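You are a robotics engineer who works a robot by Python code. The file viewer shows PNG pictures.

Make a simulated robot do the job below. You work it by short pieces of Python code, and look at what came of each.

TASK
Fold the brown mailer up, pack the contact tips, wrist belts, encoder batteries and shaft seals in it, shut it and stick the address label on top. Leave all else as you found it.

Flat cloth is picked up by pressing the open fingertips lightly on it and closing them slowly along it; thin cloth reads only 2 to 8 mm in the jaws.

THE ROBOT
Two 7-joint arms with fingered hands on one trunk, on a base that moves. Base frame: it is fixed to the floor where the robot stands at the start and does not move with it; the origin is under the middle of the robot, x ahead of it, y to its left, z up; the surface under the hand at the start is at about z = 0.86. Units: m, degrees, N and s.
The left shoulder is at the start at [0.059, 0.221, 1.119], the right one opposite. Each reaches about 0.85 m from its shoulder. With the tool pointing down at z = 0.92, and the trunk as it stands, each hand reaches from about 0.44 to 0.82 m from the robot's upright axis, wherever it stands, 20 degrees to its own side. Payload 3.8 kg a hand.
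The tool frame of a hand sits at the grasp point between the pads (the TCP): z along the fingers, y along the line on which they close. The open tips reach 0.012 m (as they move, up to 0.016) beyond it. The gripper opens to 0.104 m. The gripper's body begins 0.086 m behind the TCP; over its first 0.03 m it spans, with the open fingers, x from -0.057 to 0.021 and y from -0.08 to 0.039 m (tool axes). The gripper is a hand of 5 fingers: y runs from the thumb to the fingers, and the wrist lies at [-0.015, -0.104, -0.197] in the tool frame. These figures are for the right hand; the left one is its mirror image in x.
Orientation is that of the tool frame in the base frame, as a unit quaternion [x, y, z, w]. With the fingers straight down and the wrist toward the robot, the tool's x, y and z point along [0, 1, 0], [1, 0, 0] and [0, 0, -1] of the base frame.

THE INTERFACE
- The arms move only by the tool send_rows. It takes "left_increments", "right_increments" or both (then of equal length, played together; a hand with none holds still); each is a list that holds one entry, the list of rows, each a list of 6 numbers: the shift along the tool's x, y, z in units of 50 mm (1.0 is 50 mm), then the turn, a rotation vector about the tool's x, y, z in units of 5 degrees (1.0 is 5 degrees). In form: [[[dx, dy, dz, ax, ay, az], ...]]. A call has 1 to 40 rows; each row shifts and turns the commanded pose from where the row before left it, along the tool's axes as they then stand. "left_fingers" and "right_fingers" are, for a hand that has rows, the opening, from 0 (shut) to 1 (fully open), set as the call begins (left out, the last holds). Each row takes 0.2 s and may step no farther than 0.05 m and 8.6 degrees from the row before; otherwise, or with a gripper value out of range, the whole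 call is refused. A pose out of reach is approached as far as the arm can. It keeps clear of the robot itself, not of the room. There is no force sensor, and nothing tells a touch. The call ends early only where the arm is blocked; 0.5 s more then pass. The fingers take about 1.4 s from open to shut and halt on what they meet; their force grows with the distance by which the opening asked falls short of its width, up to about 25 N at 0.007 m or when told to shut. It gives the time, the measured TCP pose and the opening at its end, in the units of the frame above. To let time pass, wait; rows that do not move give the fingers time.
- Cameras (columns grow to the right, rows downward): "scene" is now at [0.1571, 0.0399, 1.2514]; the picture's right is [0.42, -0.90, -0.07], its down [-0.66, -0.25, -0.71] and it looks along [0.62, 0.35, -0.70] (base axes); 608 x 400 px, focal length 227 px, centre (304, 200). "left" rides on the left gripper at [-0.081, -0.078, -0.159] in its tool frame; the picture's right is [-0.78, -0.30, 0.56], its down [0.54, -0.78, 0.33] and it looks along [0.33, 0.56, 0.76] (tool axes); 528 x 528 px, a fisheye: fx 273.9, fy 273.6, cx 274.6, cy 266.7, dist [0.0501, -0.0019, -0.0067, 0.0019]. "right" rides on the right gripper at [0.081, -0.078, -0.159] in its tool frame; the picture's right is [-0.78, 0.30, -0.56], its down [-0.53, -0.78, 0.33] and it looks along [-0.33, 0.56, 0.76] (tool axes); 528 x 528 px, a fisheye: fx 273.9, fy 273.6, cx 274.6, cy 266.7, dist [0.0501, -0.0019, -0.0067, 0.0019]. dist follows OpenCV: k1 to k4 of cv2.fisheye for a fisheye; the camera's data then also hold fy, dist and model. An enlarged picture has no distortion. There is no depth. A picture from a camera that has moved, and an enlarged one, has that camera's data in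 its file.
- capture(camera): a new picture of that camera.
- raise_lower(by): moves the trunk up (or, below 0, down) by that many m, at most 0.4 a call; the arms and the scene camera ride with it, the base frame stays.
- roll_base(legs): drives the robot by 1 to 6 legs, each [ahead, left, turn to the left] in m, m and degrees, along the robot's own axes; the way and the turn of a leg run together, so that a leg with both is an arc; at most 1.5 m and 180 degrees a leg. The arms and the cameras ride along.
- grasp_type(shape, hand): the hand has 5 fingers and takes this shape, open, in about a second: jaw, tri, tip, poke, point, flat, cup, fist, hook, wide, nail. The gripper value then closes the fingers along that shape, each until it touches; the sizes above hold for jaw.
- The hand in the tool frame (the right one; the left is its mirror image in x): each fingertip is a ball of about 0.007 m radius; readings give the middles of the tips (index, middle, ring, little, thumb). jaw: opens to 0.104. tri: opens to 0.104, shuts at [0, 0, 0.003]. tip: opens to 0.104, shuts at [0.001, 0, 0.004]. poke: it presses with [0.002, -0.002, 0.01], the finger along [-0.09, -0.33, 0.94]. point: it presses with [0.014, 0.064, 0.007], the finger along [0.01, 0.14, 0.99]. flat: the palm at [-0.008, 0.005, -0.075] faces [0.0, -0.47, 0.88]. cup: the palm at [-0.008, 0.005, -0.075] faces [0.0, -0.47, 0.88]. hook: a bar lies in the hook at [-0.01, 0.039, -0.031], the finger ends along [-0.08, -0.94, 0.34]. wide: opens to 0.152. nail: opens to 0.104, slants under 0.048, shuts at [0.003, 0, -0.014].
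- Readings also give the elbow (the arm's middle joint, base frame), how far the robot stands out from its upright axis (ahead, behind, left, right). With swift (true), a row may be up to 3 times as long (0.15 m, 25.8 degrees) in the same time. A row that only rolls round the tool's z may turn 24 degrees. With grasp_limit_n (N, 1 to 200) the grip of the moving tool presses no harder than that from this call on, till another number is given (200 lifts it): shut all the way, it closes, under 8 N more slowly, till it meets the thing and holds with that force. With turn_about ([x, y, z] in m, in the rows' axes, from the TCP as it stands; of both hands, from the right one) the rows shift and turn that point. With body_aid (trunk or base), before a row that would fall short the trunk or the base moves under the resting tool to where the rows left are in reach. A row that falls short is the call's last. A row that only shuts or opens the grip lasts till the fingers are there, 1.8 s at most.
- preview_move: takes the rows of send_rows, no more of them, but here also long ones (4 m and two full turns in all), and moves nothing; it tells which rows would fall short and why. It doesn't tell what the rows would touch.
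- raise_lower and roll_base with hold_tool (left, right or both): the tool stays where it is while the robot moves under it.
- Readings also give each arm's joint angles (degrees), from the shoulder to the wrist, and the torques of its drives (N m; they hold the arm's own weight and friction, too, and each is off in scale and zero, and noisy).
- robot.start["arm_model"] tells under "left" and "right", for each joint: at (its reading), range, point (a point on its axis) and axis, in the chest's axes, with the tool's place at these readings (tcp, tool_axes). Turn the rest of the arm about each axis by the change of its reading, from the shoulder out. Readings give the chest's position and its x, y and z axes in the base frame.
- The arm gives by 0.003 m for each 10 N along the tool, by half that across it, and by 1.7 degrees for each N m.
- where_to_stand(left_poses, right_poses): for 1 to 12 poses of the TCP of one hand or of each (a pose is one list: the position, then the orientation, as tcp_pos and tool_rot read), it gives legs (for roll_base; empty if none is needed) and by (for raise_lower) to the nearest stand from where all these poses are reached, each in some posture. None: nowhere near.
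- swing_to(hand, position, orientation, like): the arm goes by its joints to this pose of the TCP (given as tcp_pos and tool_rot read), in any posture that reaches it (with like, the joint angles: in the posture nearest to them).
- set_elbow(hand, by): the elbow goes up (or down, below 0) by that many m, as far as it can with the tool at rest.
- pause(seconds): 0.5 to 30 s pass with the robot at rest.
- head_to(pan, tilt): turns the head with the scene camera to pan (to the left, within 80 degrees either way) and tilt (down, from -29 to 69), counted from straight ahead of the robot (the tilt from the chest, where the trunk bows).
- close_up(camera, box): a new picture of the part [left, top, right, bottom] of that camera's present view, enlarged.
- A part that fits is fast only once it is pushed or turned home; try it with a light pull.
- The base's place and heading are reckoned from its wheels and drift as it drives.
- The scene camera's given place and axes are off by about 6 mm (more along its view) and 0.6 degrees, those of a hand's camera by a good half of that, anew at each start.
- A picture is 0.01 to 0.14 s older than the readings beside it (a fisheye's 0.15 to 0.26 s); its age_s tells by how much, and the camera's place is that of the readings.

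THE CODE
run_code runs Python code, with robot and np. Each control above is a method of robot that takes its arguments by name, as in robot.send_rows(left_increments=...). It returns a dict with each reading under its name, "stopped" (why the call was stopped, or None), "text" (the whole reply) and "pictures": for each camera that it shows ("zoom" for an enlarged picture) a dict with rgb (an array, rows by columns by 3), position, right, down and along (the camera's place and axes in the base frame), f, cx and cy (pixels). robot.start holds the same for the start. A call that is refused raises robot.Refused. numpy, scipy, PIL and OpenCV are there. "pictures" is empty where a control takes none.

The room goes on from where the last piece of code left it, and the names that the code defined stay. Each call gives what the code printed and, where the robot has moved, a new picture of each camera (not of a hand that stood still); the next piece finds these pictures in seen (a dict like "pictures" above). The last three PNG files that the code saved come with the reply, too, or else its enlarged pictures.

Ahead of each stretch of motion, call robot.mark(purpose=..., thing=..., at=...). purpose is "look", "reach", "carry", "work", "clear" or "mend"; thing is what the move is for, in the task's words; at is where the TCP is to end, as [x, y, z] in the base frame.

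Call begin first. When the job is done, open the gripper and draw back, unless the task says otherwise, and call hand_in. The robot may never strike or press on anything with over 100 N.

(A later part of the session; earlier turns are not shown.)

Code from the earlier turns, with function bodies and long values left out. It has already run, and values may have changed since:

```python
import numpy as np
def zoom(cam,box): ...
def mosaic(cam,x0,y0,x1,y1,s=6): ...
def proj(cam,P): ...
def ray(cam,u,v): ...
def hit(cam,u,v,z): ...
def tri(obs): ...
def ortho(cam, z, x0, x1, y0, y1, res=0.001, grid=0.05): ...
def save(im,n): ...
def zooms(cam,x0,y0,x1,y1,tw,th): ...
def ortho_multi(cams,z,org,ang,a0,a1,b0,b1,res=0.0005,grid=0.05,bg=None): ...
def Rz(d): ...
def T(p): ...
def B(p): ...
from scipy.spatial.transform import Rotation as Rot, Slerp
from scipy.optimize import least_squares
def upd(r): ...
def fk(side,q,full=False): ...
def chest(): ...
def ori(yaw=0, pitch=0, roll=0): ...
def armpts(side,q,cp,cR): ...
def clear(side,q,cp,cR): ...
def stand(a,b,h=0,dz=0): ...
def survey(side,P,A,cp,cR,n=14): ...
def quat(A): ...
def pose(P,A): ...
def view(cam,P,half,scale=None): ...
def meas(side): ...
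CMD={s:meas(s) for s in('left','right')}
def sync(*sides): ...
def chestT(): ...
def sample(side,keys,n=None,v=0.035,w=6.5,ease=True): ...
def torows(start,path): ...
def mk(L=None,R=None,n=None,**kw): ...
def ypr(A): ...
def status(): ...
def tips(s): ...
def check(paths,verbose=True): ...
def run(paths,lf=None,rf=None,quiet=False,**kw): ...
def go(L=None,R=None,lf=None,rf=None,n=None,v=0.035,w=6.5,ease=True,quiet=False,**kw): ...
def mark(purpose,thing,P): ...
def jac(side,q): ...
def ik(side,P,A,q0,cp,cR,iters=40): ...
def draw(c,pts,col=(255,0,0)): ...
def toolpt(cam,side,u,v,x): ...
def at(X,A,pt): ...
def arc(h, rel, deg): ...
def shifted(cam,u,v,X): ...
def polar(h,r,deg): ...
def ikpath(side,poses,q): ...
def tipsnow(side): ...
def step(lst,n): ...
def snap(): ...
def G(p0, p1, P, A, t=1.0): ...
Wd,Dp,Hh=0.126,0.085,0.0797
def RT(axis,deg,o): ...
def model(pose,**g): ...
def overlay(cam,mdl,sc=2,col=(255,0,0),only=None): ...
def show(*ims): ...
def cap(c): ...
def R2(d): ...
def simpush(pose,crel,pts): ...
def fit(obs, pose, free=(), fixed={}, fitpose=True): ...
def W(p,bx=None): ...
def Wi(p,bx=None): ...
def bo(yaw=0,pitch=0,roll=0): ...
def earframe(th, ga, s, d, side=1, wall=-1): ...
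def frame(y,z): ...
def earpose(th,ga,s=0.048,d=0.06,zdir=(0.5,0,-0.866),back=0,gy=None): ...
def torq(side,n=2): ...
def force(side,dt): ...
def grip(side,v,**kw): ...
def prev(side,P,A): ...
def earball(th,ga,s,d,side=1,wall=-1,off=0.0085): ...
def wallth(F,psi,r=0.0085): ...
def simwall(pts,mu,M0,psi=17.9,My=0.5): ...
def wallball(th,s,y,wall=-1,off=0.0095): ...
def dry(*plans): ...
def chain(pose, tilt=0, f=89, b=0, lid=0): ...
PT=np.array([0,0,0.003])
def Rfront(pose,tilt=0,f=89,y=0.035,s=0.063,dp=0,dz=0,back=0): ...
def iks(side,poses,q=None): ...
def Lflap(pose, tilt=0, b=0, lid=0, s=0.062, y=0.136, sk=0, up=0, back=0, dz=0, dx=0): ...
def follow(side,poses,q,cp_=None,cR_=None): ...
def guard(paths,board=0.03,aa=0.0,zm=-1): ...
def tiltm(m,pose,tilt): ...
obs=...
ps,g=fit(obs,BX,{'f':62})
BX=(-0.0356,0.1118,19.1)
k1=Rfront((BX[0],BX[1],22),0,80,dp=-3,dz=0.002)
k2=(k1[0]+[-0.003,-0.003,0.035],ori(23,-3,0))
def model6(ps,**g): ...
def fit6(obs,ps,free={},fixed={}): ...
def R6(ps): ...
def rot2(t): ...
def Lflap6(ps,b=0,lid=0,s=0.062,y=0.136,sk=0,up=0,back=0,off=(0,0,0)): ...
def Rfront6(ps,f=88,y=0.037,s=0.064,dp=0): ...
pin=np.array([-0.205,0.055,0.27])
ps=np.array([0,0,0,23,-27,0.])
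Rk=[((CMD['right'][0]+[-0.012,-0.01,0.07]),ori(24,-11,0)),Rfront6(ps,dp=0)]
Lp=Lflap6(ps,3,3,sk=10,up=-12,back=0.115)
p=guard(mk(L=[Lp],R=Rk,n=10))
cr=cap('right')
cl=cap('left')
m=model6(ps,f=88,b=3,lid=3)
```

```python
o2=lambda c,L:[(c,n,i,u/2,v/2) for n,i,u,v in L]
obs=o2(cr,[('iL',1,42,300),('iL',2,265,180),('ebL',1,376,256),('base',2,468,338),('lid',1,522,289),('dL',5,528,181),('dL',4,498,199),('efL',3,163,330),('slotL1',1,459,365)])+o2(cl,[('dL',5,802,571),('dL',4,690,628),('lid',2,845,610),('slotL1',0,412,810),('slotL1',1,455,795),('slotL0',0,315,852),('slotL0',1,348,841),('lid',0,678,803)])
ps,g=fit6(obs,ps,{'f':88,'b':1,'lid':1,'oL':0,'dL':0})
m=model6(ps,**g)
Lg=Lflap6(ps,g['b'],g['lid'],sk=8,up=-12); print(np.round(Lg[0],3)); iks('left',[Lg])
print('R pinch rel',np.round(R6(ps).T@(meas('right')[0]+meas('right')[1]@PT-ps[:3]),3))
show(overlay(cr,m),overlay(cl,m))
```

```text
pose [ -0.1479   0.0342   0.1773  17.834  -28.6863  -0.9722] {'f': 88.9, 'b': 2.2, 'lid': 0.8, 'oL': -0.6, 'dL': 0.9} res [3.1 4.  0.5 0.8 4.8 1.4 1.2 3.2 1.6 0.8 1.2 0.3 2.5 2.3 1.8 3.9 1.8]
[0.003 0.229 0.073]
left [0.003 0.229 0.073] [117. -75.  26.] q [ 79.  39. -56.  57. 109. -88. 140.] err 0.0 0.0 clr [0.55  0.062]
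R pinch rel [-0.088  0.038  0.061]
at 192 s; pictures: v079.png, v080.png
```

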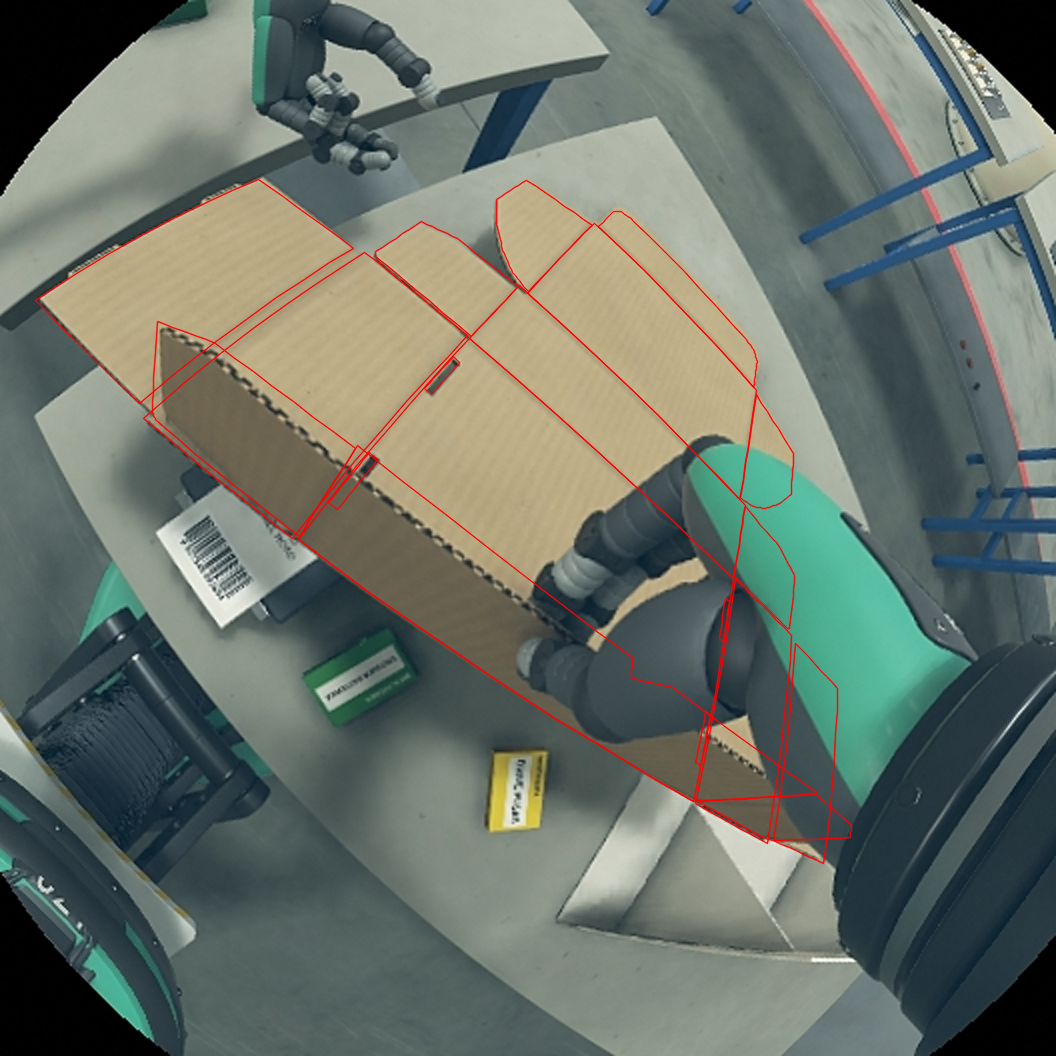

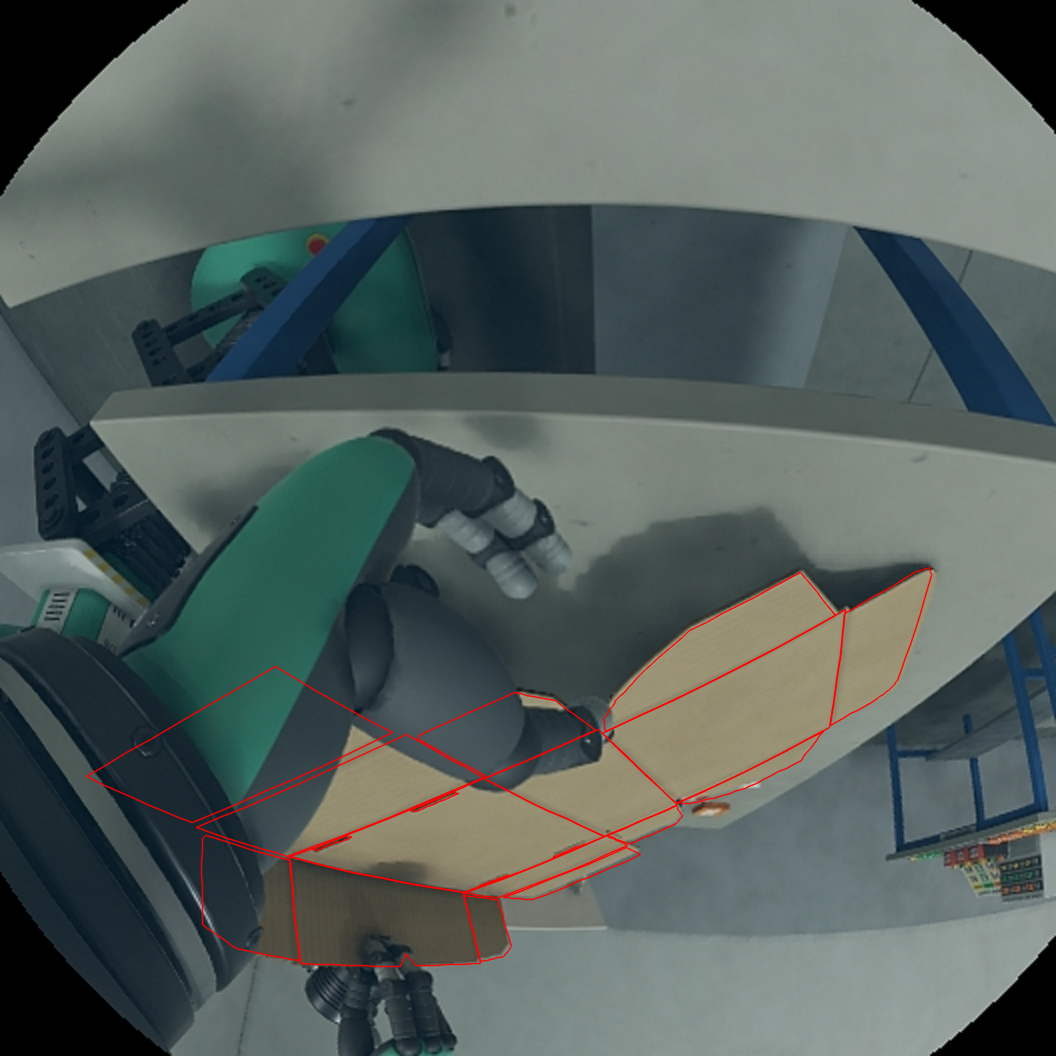

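```python
PS=ps.copy(); GG=dict(g)
Lk=[Lflap6(ps,g['b'],g['lid'],y=0.134,sk=8,up=-12,off=(0,0.08,0.002)),Lflap6(ps,g['b'],g['lid'],y=0.134,sk=6,up=-9)]
mark('reach','brown mailer: lid flap',Lk[-1][0])
run(guard(mk(L=Lk,n=7)),quiet=True)
grip('left',0.0); status()
print(np.round((tips('left')-ps[:3])@R6(ps),3))
cr=cap('right'); cl=cap('left')
show(overlay(cr,m),overlay(cl,m))
```

```text
rows 7 board 0.551 arm-arm 0.288 zmin 0.057 ikerr 0.0 every row is in reach
left tri p [0.0011 0.2277 0.0742] ypr [114.6 -79.   25.9] err mm [-2.2  0.9  1.2] deg 0.2 gap 0.0001 q [77.0, 40.2, -55.3, 58.8, 112.0, -86.2, 138.4] elb [-0.354  0.449  0.182]
right tri p [-0.2029  0.0567  0.2747] ypr [ 22.9 -25.1   0. ] err mm [0.9 1.2 0.3] deg 0.1 gap 0.0 q [125.5, 21.6, -81.4, 87.3, -75.0, 100.0, -134.4] elb [-0.333 -0.245  0.386]
[[0.237 0.136 0.004]
 [0.218 0.135 0.003]
 [0.194 0.194 0.024]
 [0.183 0.198 0.025]
 [0.227 0.134 0.015]]
at 197 s; pictures: scene, left, v081.png, v082.png
```

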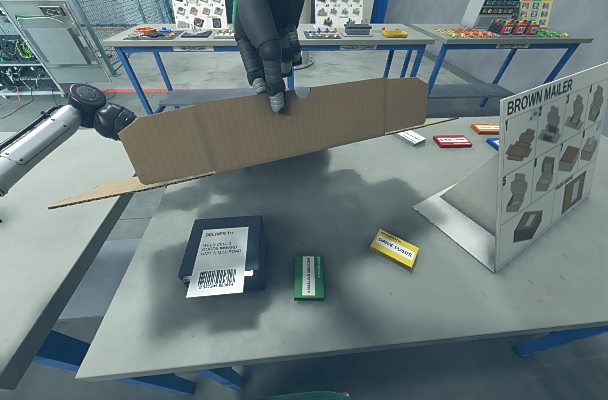

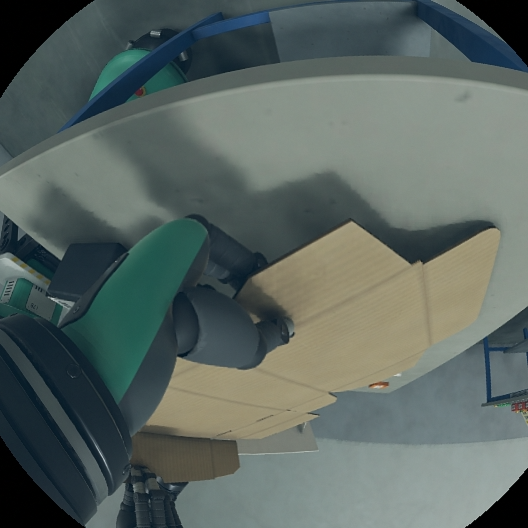

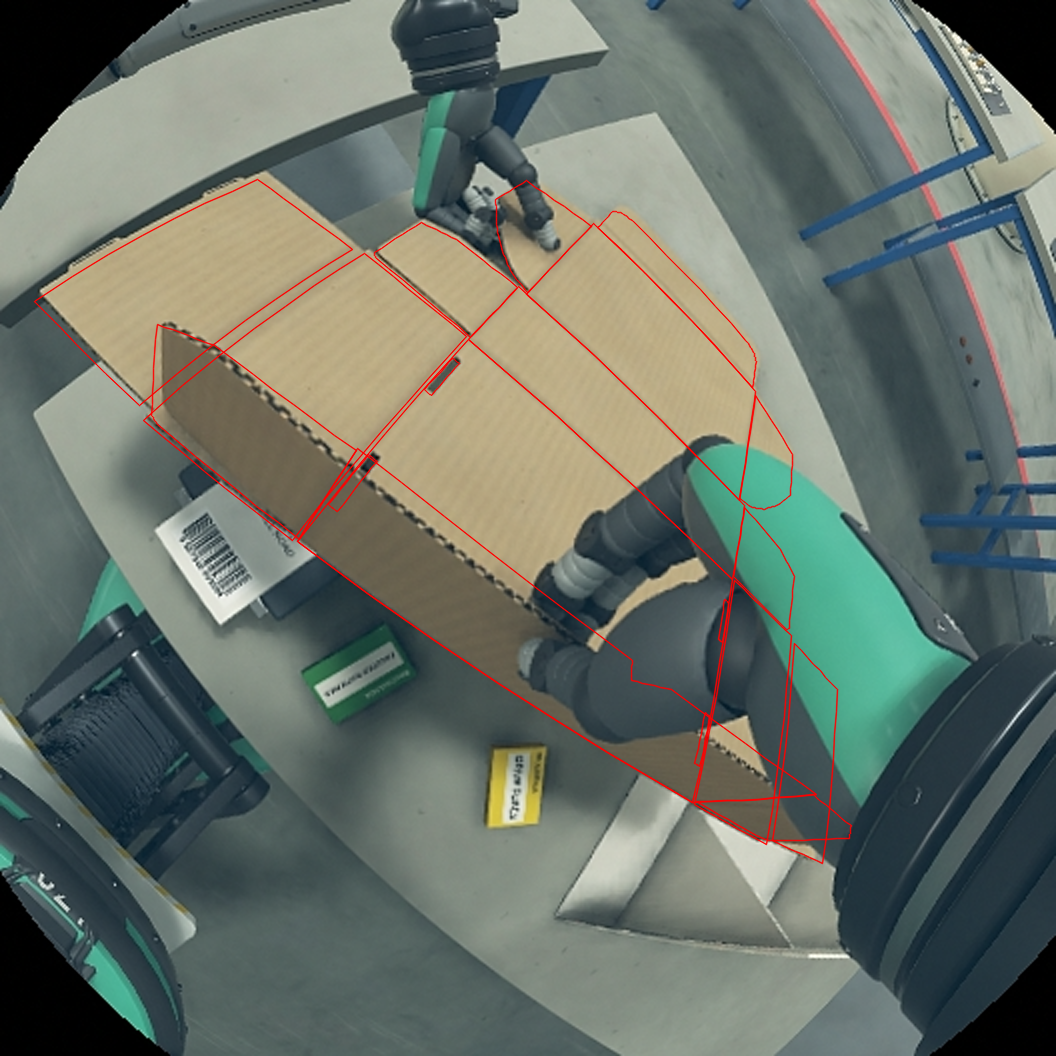

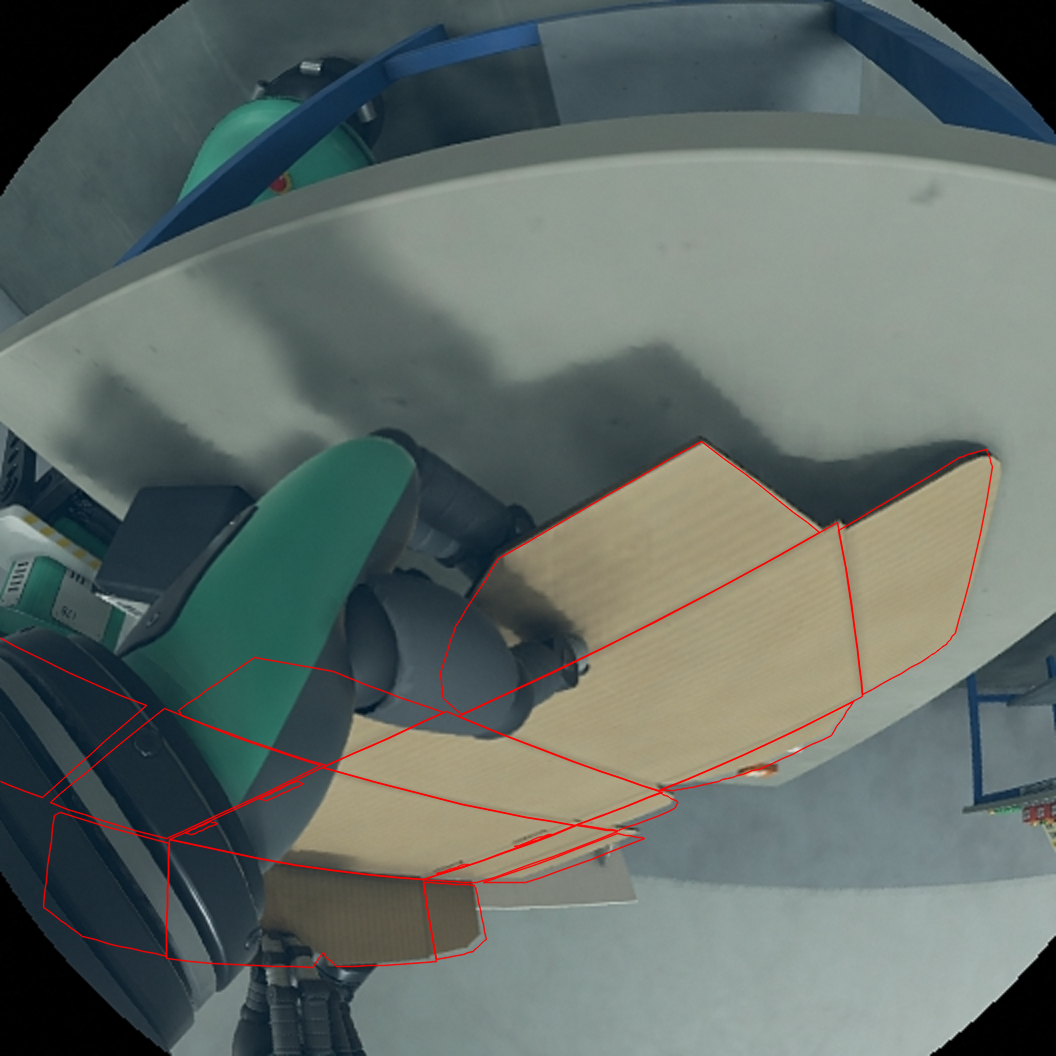

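```python
def Rfront6(ps,f=89,y=0.0375,s=0.0605,dp=0,dyaw=5,dz=0):
    R_=R6(ps); e,n=rot2(180-f); X=np.array([-Dp-0.002,y,0.0015])+s*e
    return at(R_@X+np.array(ps[:3])+[0,0,dz],R_@ori(dyaw,90-f+dp,0),PT)
P,A=Rfront6(PS,dp=2.7); print(P-CMD['right'][0],ypr(A),ypr(CMD['right'][1]))
plan=[((-0.09,0.07,0.13,20,-14,0),8,2,95,4,-6),((-0.04,0.11,0.055,22,-5,0),22,6,103,7,-2),((-0.035,0.115,0.003,22,0,0),45,10,110,10,0)]
Lk=[Lflap6(p_,b,l,y=0.134,sk=6,up=up) for p_,b,l,f,dp,up in plan]
Rk=[Rfront6(p_,f,dp=dp) for p_,b,l,f,dp,up in plan]
p=guard(mk(L=Lk,R=Rk,n=17))
mark('work','brown mailer: fold the back wall up',Lk[-1][0])
run(p)
ps=np.array(plan[-1][0],float); m=model6(ps,f=110,b=45,lid=10)
cr=cap('right'); cl=cap('left'); cs=cap('scene')
show(overlay(cs,m),overlay(cr,m),overlay(cl,m))
```

```text
[-0.0001  0.0011  0.0017] [ 22.7 -25.    1.5] [ 23. -25.   0.]
rows 17 board 0.072 arm-arm 0.203 zmin 0.051 ikerr 0.0 every row is in reach
left tri p [0.0787 0.3117 0.1156] ypr [123.1 -98.4 -54.9] err mm [-0.1  3.   2.9] deg 0.9 gap 0.0001 q [55.8, 50.8, -40.5, 75.3, 106.1, -28.8, 74.9] elb [-0.421  0.493  0.136]
right tri p [-0.111   0.1228  0.063 ] ypr [ 26.9 -10.4  -0.2] err mm [-1.  -2.3 -1.3] deg 0.5 gap 0.0 q [106.3, 16.7, -94.7, 88.3, -103.3, 68.7, -132.4] elb [-0.301 -0.218  0.288]
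at 201 s; pictures: scene, right, left, v083.png, v084.png, v085.png
```

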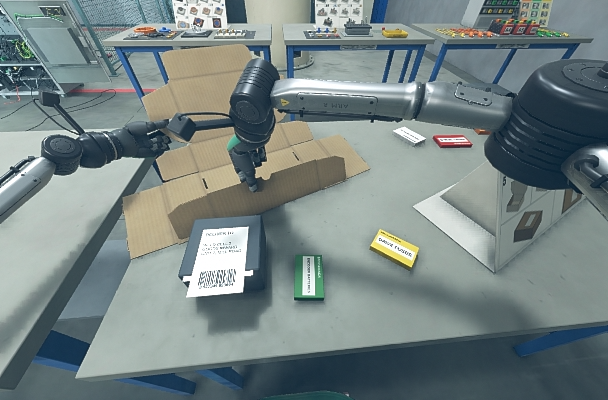

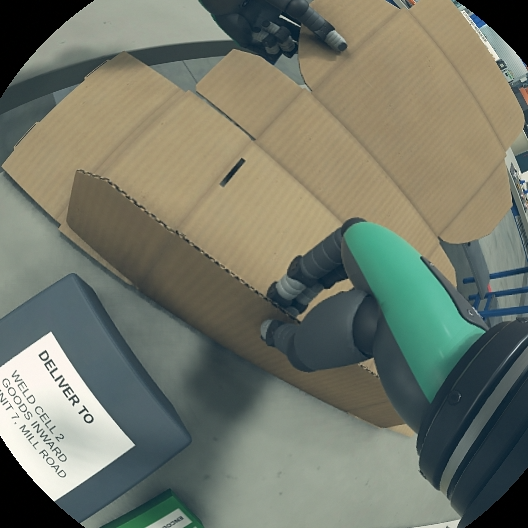

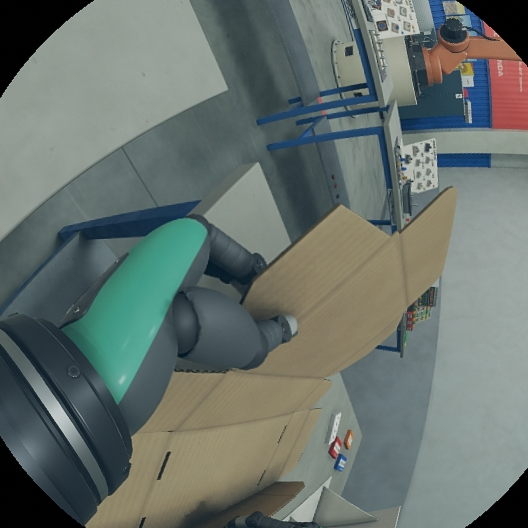

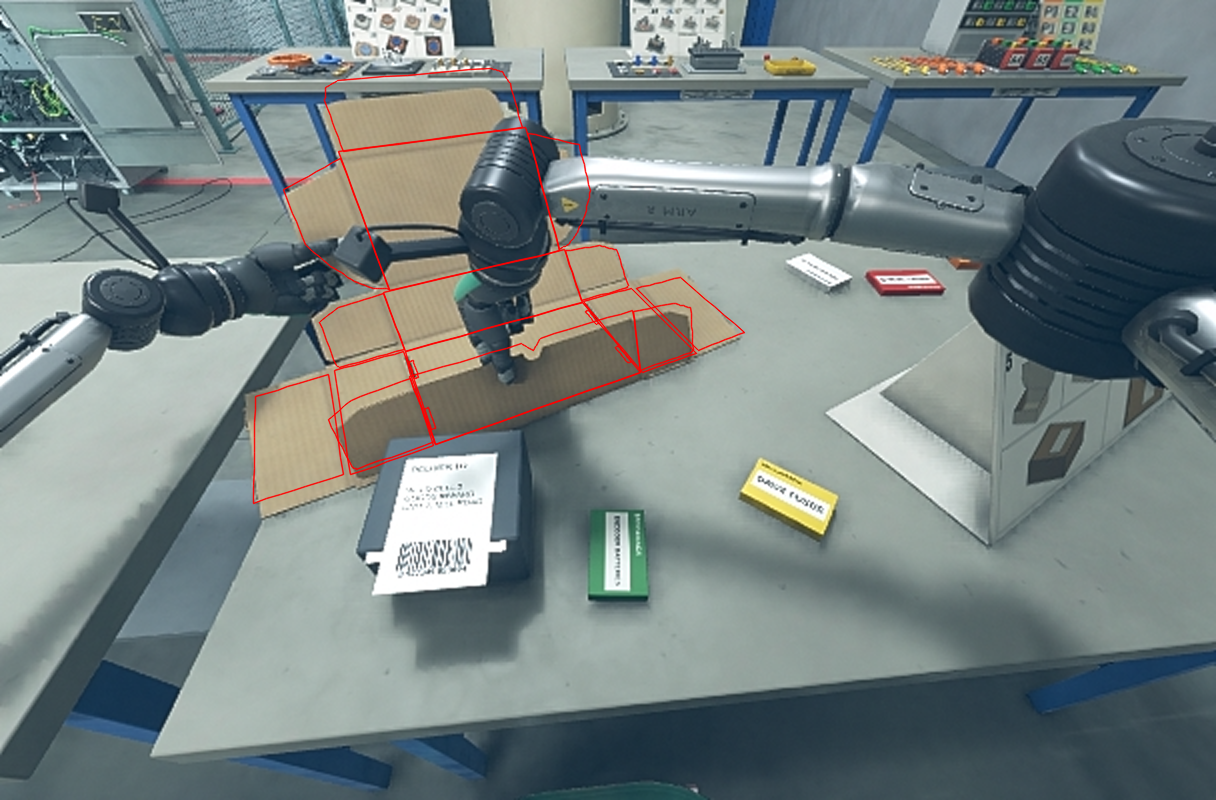

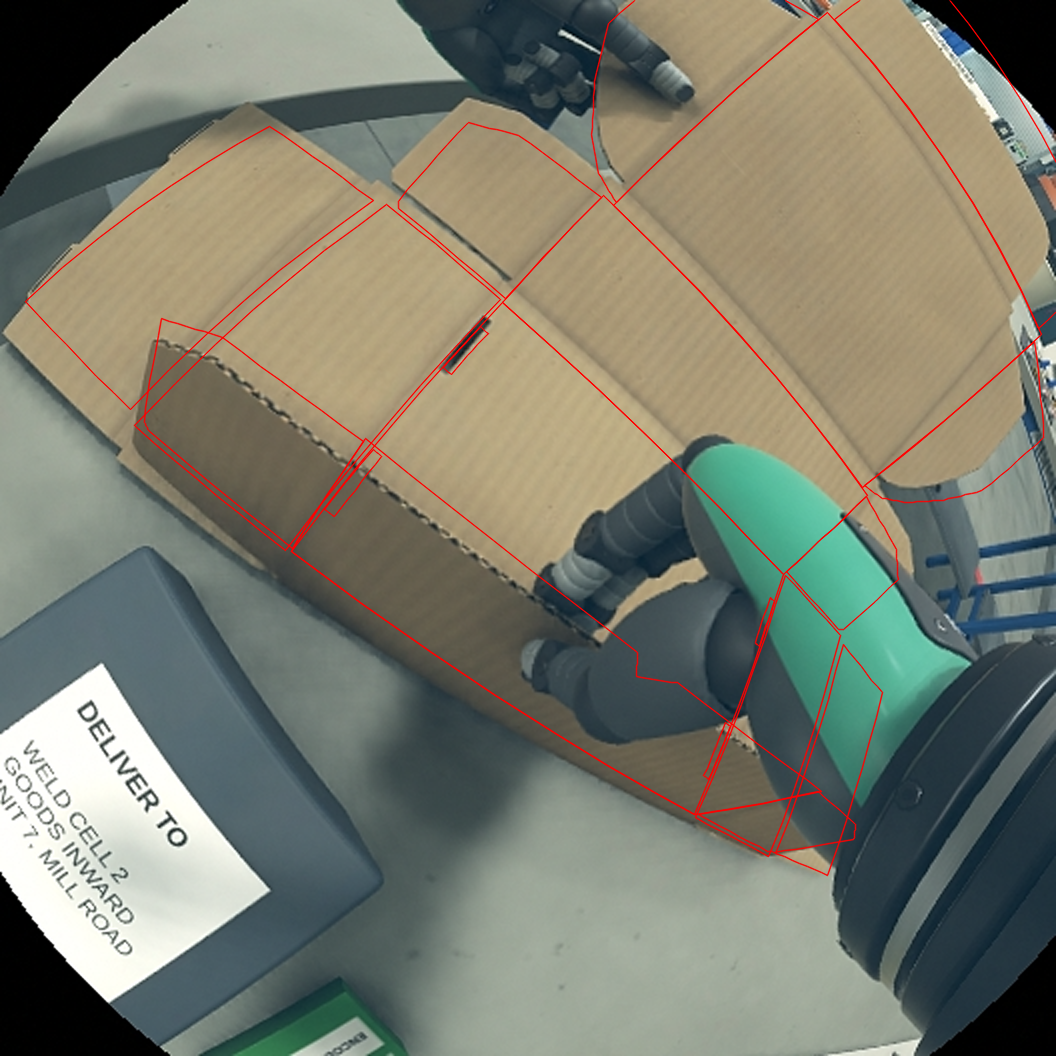

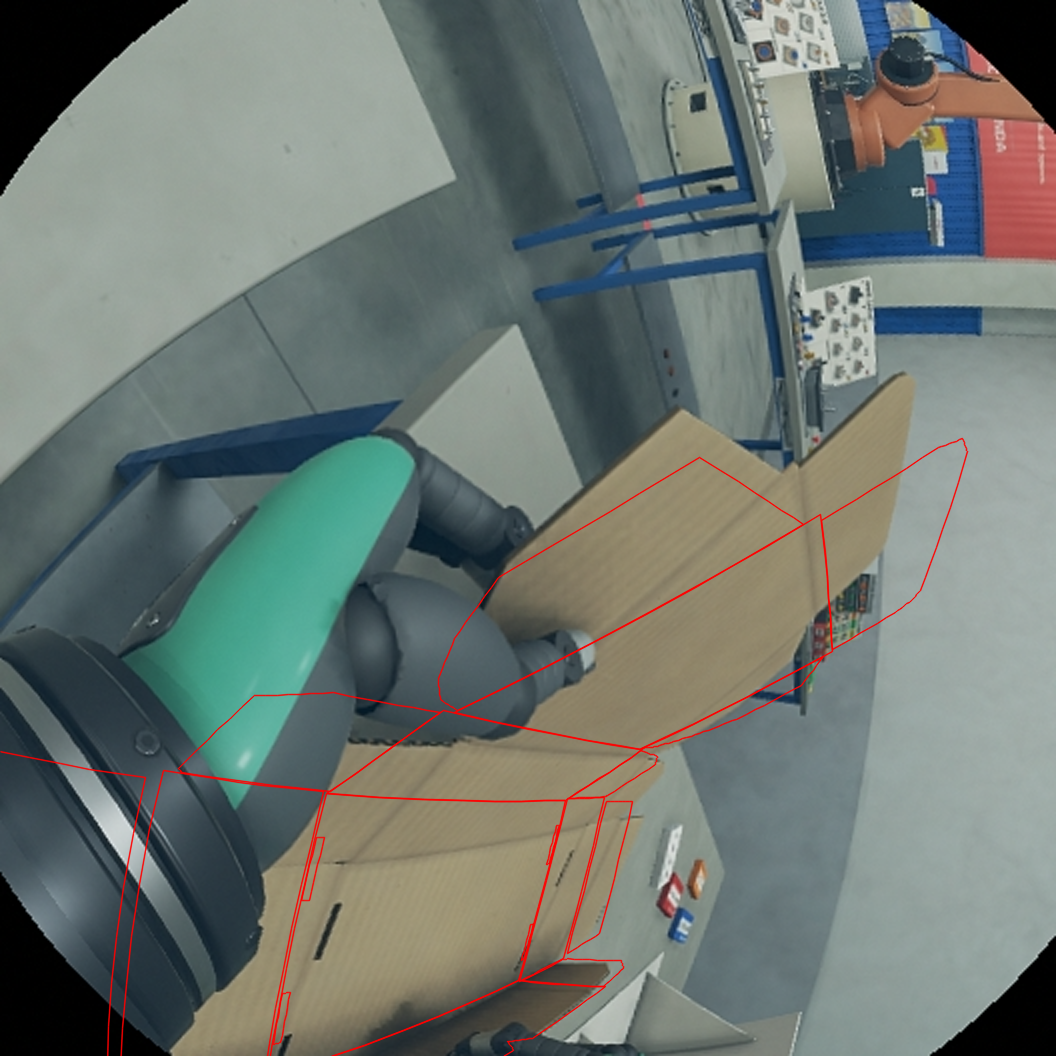

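```python
obs=o2(cr,[('iL',1,4,332),('iL',2,249,102),('oL',2,378,180),('ebL',3,468,98),('base',2,511,279),('lid',1,622,181),('lid',0,877,476),('efL',3,153,341),('base',1,272,573),('slotL1',1,490,324),('f',2,348,466)])+o2(cl,[('dL',5,680,408),('lid',2,797,467),('base',2,343,862),('slotL1',1,341,905)])
ps,g=fit6(obs,ps,{'f':120,'b':30,'lid':8,'oL':0,'dL':0,'efL':0})
m=model6(ps,**g)
show(overlay(cr,m),overlay(cl,m))
```

```text
pose [-0.0488  0.1119  0.0167 22.818  12.5165  0.1822] {'f': 128.0, 'b': 15.8, 'lid': 15.7, 'oL': -2.2, 'dL': -0.9, 'efL': 4.4} res [1.3 2.9 2.3 0.7 3.1 3.4 2.6 0.3 3.2 1.6 2.1 3.2 3.8 5.9 5.4]
at 201 s; pictures: v086.png, v087.png
```

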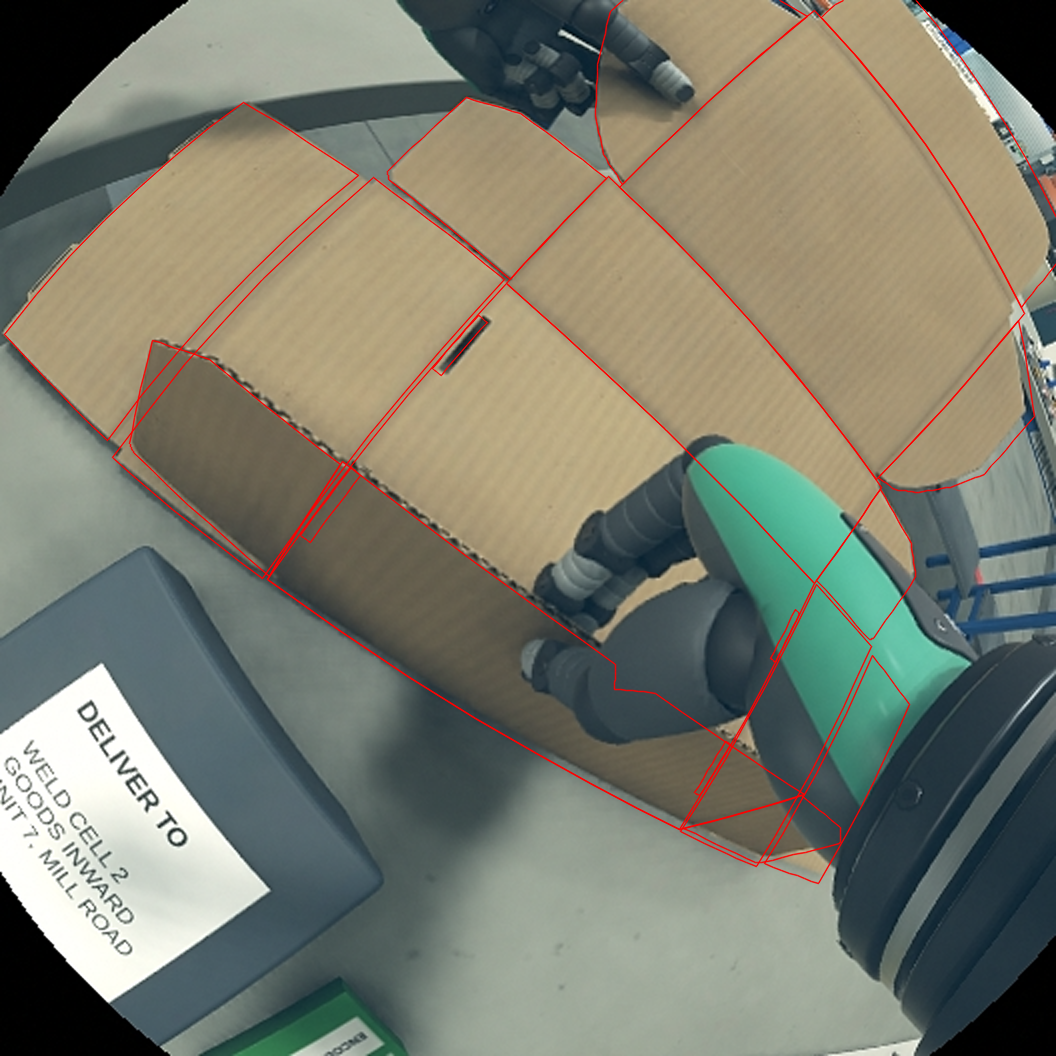

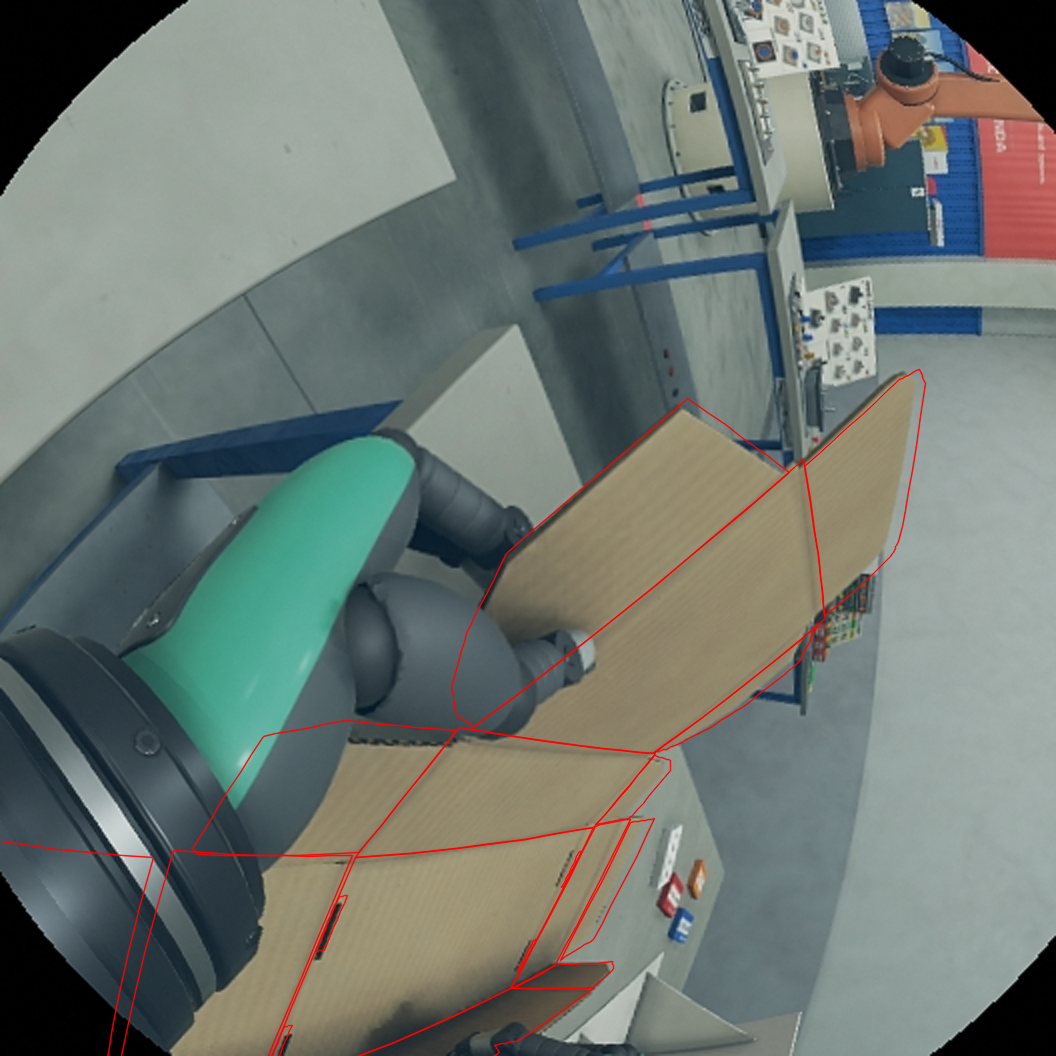

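```python
BX=(-0.033,0.116,22.5); P6=lambda bx,z=0,t=0:np.array([bx[0],bx[1],z,bx[2],t,0.])
ex=Rz(BX[2])@[1,0,0]
Lk1=Lflap6(P6(BX),45,10,y=0.134,sk=6); Lk1=(Lk1[0]+0.02*ex,Lflap6(P6(BX),30,6,sk=6)[1])
mark('clear','brown mailer: front wall',CMD['right'][0]+[0,0,0.05])
Rk=[(CMD['right'][0]-0.008*ex+[0,0,0.004],ori(26,-6,0))]
run(guard(mk(L=[Lk1],R=Rk,n=5)),rf=0.75,quiet=True)
Rk=[(CMD['right'][0]+[0,0,0.04],ori(25,-3,0)),(W([-0.055,0.042,0.112]),ori(24,0,0)),(W([-0.012,0.045,0.085]),ori(23,2,0))]
mark('reach','brown mailer: hold its floor down',W([0.008,0.045,0.009]))
run(guard(mk(R=Rk,n=8)),rf=0.5)
cr=cap('right'); cl=cap('left'); cs=cap('scene')
m=model6((BX[0]-0.014,BX[1]-0.005,0.026,22.5,18,0),f=89,b=5,lid=5)
show(overlay(cs,m),overlay(cr,m))
```

```text
rows 5 board 0.069 arm-arm 0.207 zmin 0.055 ikerr 0.0001 every row is in reach
rows 8 board 0.076 arm-arm 0.186 zmin 0.119 ikerr 0.0001 every row is in reach
left tri p [0.0962 0.3183 0.1116] ypr [120.3 -94.4 -35.8] err mm [-1.3 -0.   1.9] deg 0.4 gap 0.0001 q [66.2, 47.3, -45.7, 64.5, 104.9, -44.0, 90.8] elb [-0.392  0.48   0.156]
right tri p [-0.0614  0.1535  0.0864] ypr [23.2  2.   0.1] err mm [-0.1  0.5  1.4] deg 0.2 gap 0.0494 q [107.7, 13.2, -96.0, 84.2, -113.3, 61.5, -124.6] elb [-0.298 -0.202  0.296]
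at 204 s; pictures: scene, right, left, v088.png, v089.png
```

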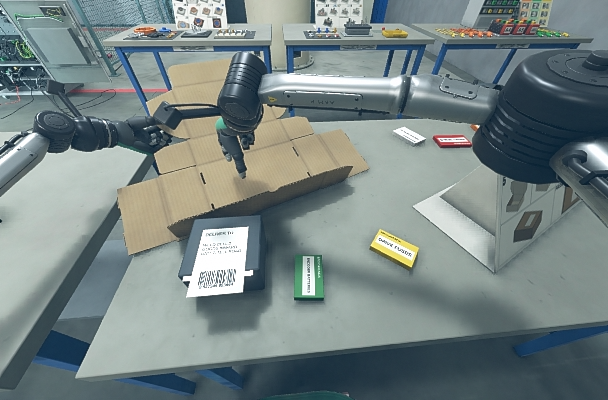

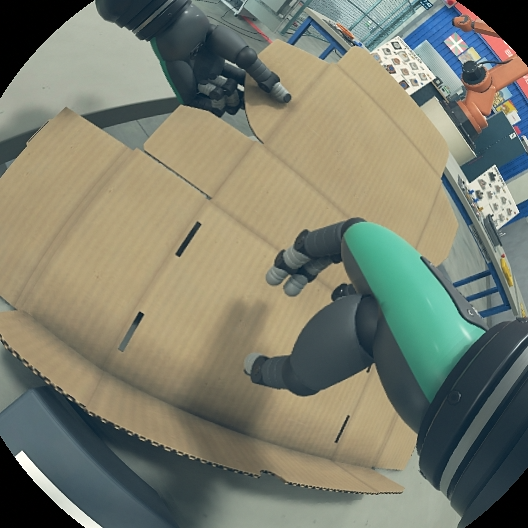

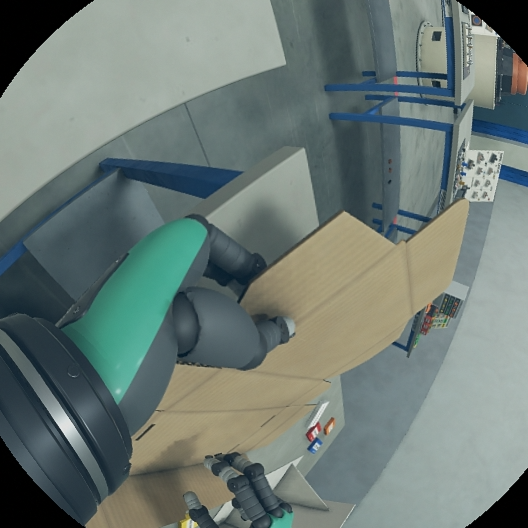

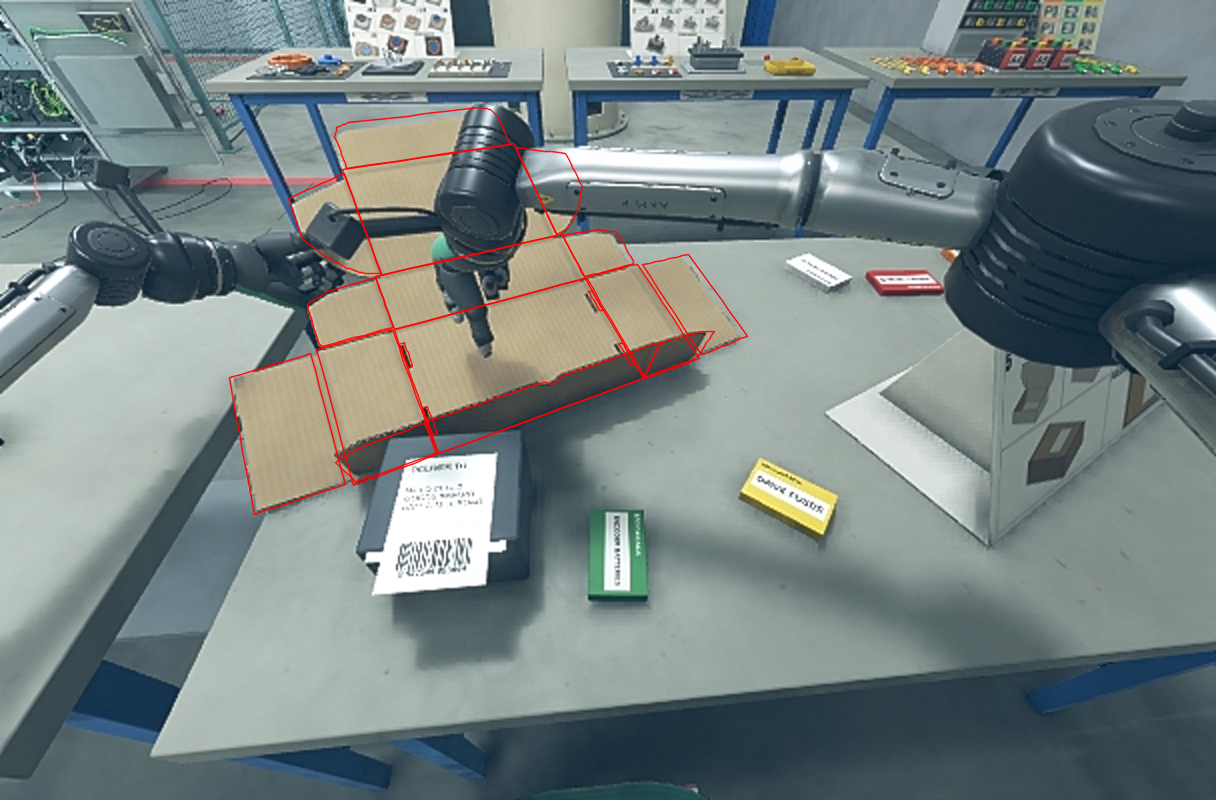

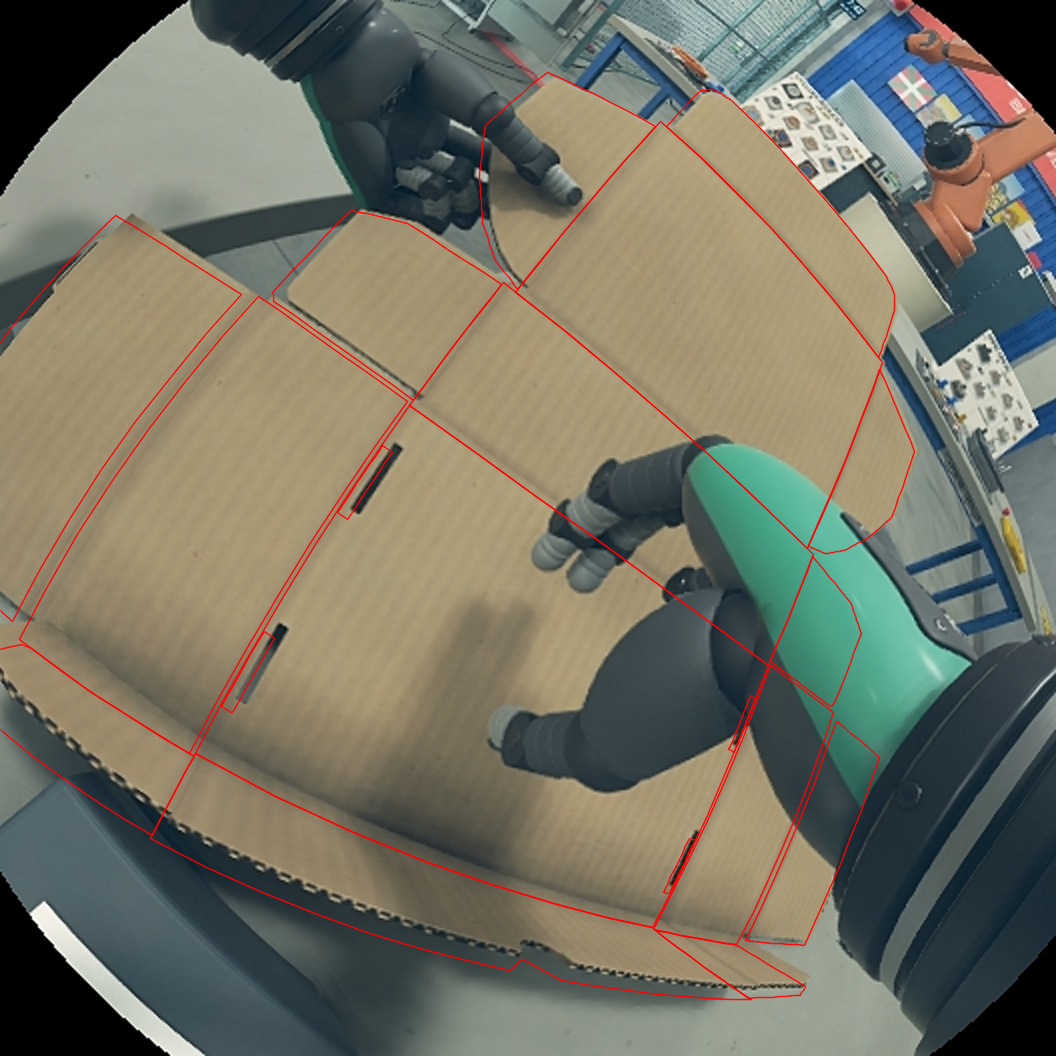

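```python
def Lf(b,lid,ob=None,up=0,sk=6,off=(0,0,0),bx=None):
    p6=P6(bx or BX); A=Lflap6(p6,b if ob is None else ob,0,sk=sk,up=up)[1]
    P,A0_=Lflap6(p6,b,lid,y=0.134,off=off); X=P+A0_@PT
    return at(X,A,PT)
Rk=[(W([-0.008,0.045,0.045]),ori(23,3,0)),(W([0.008,0.045,0.009]),ori(23,0,0))]
mark('work','brown mailer: press the floor down, fold the back wall up',Rk[-1][0])
run(guard(mk(L=[Lf(46,8,48)],R=Rk,n=7)),quiet=True)
Lk=[Lf(63,8,66,up=2),Lf(80,8,83,up=7)]
mark('work','brown mailer: fold the back wall up',Lk[-1][0])
run(guard(mk(L=Lk,n=7)))
cr=cap('right'); cl=cap('left'); cs=cap('scene')
m=model(BX,f=89,b=80,lid=8)
show(overlay(cs,m),overlay(cr,m),overlay(cl,m))
```

```text
rows 7 board 0.07 arm-arm 0.153 zmin 0.044 ikerr 0.0001 every row is in reach
rows 7 board 0.603 arm-arm 0.119 zmin 0.003 ikerr 0.0 every row is in reach
left tri p [0.0067 0.2831 0.1437] ypr [ 153.5 -137.5  -81.1] err mm [-1.8  1.7  0.3] deg 0.3 gap 0.0001 q [32.1, 44.9, -15.1, 89.7, 119.5, -27.2, 30.2] elb [-0.474  0.483  0.072]
right tri p [-0.0422  0.1621  0.0155] ypr [22.9  0.3 -0.1] err mm [0.6 1.5 6.5] deg 0.3 gap 0.0524 q [101.0, 8.1, -99.6, 74.7, -116.2, 55.8, -126.1] elb [-0.293 -0.175  0.26 ]
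at 208 s; pictures: scene, right, left, v090.png, v091.png, v092.png
```

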